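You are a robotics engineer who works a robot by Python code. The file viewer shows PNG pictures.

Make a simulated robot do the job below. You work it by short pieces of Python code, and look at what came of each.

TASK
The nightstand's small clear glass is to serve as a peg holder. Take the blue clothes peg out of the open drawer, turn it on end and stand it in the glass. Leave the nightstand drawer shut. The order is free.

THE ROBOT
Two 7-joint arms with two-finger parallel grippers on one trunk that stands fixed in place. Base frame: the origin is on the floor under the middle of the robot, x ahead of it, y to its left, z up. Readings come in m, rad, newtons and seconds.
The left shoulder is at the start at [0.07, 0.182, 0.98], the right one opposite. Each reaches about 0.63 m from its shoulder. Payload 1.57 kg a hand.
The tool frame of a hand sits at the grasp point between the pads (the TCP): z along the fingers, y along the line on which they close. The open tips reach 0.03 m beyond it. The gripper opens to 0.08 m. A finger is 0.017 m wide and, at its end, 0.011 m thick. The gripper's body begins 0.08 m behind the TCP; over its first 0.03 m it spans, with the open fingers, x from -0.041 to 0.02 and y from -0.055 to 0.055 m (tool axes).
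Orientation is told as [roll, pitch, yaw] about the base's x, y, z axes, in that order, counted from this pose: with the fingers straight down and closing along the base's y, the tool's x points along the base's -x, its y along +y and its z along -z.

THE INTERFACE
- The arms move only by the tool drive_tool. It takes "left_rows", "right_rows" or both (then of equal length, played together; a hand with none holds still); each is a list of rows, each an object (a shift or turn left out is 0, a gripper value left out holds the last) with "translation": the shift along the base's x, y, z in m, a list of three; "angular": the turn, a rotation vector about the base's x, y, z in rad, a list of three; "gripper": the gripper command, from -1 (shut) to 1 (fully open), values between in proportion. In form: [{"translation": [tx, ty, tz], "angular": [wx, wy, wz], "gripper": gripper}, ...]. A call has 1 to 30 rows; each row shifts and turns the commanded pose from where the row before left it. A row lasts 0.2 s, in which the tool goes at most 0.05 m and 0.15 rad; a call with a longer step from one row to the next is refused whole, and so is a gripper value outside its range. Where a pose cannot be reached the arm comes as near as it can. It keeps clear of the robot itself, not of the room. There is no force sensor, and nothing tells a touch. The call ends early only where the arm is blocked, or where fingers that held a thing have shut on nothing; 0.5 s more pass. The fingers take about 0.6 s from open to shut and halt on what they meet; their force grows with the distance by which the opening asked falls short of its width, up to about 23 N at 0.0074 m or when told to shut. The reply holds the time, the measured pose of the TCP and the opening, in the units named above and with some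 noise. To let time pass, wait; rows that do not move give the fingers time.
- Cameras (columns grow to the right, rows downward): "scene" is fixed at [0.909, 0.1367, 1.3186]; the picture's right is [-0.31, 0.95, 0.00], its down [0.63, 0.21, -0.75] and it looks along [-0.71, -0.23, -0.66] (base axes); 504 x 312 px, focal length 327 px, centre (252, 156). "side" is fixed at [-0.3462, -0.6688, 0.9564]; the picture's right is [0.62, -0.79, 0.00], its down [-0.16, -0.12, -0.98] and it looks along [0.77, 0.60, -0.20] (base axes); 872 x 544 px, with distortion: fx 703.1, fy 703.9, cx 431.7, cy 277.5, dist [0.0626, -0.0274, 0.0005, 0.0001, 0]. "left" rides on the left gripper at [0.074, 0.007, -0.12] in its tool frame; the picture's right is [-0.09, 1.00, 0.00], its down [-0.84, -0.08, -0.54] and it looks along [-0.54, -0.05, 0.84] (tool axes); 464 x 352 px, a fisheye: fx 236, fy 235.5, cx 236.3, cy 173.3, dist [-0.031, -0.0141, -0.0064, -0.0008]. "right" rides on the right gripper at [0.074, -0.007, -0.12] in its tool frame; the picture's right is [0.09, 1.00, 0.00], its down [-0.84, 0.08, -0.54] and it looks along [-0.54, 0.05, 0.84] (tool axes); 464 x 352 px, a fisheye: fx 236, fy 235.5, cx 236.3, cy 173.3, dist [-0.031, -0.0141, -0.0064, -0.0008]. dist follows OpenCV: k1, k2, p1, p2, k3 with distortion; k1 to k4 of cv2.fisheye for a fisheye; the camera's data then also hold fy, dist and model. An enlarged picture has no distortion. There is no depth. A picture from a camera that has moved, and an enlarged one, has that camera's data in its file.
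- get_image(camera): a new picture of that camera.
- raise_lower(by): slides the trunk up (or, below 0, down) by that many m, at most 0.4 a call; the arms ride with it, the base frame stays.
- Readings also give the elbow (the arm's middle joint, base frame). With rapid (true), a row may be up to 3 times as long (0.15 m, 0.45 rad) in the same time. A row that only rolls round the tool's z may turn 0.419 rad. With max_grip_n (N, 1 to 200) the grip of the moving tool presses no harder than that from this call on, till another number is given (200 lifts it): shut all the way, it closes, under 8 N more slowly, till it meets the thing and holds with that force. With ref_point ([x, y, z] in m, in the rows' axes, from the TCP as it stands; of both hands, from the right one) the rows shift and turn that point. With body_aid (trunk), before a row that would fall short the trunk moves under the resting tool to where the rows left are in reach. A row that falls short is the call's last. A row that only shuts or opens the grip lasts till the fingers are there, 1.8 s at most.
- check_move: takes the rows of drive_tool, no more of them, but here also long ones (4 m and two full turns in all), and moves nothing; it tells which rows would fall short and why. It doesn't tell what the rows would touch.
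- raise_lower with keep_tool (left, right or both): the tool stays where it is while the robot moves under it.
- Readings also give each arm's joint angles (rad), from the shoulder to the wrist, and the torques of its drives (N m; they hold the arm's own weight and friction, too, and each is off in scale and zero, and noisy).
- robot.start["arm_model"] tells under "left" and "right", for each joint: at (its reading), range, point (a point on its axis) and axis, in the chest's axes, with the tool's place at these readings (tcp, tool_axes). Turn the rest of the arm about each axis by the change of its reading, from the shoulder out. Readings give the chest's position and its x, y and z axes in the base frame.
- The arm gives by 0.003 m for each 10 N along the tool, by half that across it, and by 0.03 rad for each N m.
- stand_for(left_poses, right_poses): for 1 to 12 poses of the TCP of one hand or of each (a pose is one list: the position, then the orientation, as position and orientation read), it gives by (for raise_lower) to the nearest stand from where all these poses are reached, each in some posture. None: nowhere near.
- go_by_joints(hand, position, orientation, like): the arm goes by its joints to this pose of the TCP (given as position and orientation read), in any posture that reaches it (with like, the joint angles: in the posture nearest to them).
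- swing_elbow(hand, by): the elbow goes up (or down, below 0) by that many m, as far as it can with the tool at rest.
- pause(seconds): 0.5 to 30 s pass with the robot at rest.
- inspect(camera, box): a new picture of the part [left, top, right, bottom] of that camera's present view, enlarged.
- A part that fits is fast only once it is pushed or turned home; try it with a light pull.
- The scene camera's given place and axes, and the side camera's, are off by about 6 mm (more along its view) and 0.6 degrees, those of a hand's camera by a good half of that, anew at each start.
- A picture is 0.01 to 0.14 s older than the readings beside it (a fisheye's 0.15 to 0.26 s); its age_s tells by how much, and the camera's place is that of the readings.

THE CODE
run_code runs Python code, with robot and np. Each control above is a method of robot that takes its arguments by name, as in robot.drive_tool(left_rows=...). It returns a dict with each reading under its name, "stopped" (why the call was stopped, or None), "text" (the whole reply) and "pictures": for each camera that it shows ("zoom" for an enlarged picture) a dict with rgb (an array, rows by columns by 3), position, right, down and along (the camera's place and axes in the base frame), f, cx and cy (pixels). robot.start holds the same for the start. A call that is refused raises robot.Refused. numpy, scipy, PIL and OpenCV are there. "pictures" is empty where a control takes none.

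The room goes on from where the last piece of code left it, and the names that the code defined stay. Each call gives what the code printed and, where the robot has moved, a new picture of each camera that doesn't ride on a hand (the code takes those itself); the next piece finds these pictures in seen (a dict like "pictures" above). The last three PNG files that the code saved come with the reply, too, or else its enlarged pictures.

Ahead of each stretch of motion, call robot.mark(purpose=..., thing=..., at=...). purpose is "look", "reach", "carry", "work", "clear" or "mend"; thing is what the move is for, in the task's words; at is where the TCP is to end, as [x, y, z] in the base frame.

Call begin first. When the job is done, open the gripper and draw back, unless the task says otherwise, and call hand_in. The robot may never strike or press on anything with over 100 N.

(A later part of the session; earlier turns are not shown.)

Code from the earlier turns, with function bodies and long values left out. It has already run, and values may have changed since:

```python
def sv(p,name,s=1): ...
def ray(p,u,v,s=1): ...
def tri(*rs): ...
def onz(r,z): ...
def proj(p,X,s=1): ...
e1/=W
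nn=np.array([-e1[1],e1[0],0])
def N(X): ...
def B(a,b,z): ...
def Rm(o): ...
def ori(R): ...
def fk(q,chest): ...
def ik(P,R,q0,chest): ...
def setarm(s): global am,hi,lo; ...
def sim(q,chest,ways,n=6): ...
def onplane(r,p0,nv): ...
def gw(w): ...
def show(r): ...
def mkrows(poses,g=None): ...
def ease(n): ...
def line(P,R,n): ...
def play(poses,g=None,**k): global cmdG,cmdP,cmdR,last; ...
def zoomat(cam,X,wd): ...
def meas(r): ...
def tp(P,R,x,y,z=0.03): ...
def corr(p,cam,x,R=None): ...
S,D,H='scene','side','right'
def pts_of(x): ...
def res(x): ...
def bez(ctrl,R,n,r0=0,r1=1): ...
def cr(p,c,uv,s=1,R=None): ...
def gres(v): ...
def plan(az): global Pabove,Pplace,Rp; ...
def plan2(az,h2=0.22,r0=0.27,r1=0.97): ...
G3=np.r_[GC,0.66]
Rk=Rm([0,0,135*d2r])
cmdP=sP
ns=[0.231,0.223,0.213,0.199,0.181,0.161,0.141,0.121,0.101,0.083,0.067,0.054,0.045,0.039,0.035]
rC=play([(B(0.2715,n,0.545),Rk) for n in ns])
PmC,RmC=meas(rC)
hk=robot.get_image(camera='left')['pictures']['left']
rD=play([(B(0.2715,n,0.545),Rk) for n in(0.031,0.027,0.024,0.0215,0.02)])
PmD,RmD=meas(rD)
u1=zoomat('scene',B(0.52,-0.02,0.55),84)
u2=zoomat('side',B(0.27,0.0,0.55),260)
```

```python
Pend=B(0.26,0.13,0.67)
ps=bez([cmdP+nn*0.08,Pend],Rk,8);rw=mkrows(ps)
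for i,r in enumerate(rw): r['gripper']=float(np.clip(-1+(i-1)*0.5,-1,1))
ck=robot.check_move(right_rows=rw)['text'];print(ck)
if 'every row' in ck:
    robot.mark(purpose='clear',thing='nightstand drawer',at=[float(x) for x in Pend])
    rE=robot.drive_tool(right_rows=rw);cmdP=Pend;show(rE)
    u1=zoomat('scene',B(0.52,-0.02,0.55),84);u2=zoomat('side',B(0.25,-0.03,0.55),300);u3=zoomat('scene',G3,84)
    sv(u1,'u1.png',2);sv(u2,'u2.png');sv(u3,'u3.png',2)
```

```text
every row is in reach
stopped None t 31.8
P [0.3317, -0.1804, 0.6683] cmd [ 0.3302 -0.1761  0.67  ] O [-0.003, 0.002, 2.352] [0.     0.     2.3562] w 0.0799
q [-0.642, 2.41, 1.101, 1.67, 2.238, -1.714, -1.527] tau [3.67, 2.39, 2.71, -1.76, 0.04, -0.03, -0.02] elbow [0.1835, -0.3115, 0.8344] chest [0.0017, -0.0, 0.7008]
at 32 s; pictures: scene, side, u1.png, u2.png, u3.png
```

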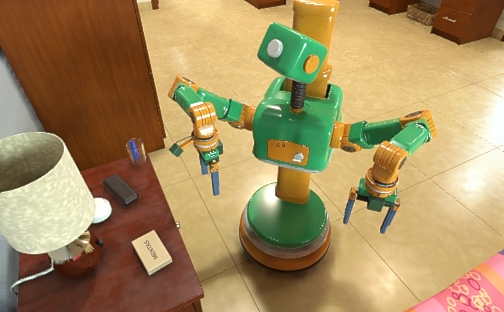

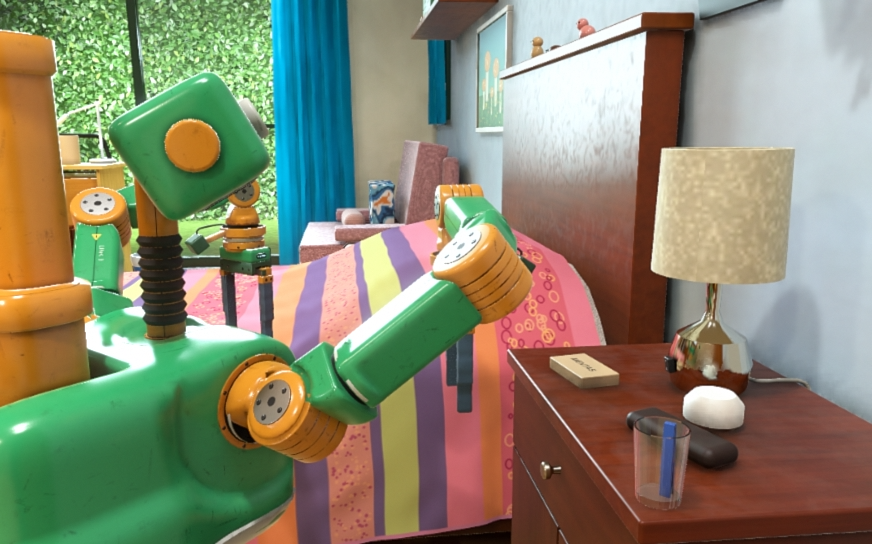

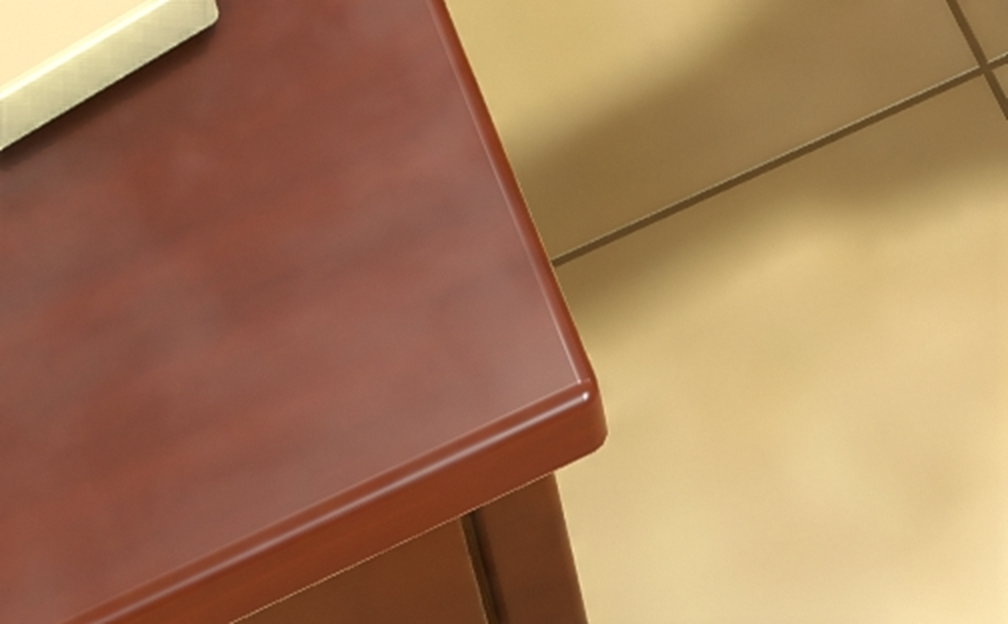

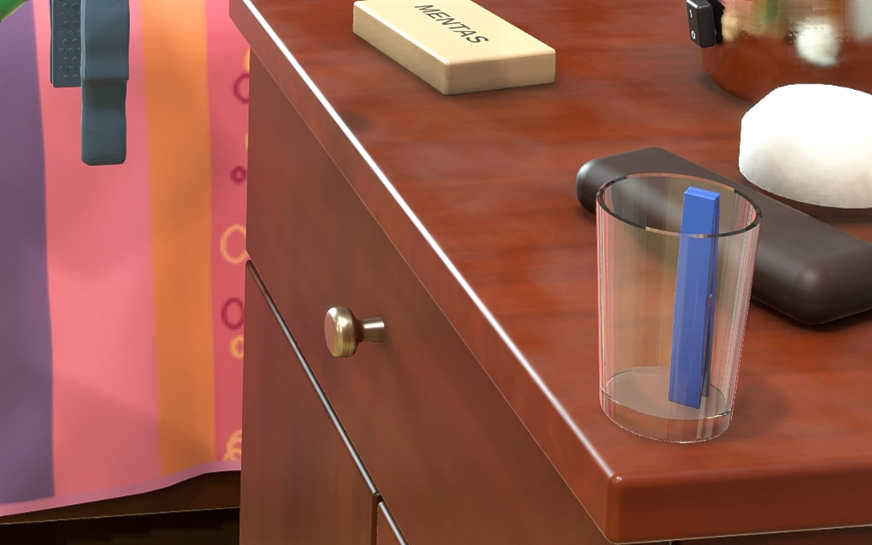

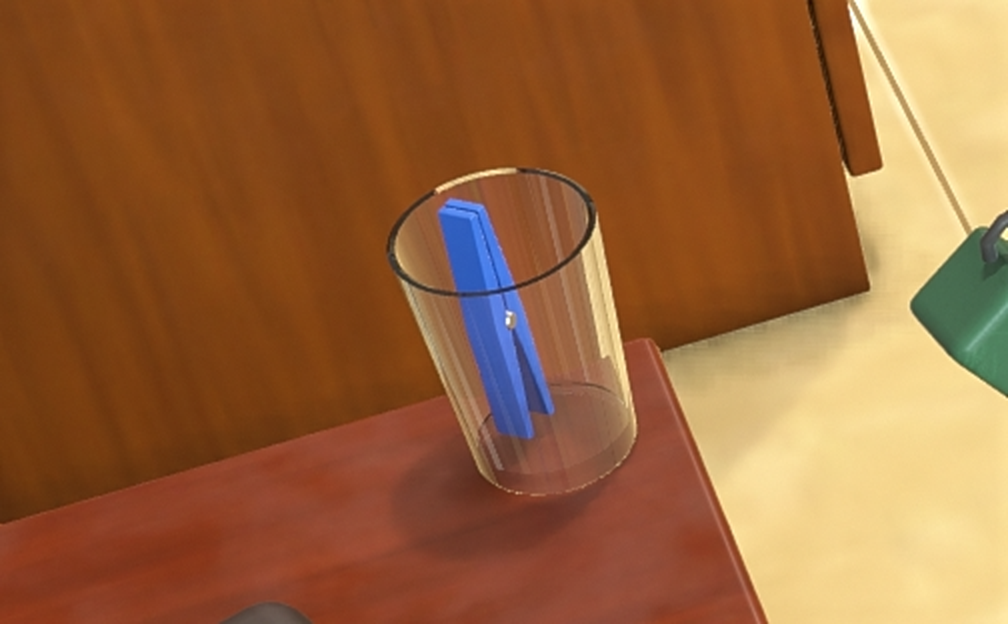

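Request:
hand_in()

```text
Handed in.
```

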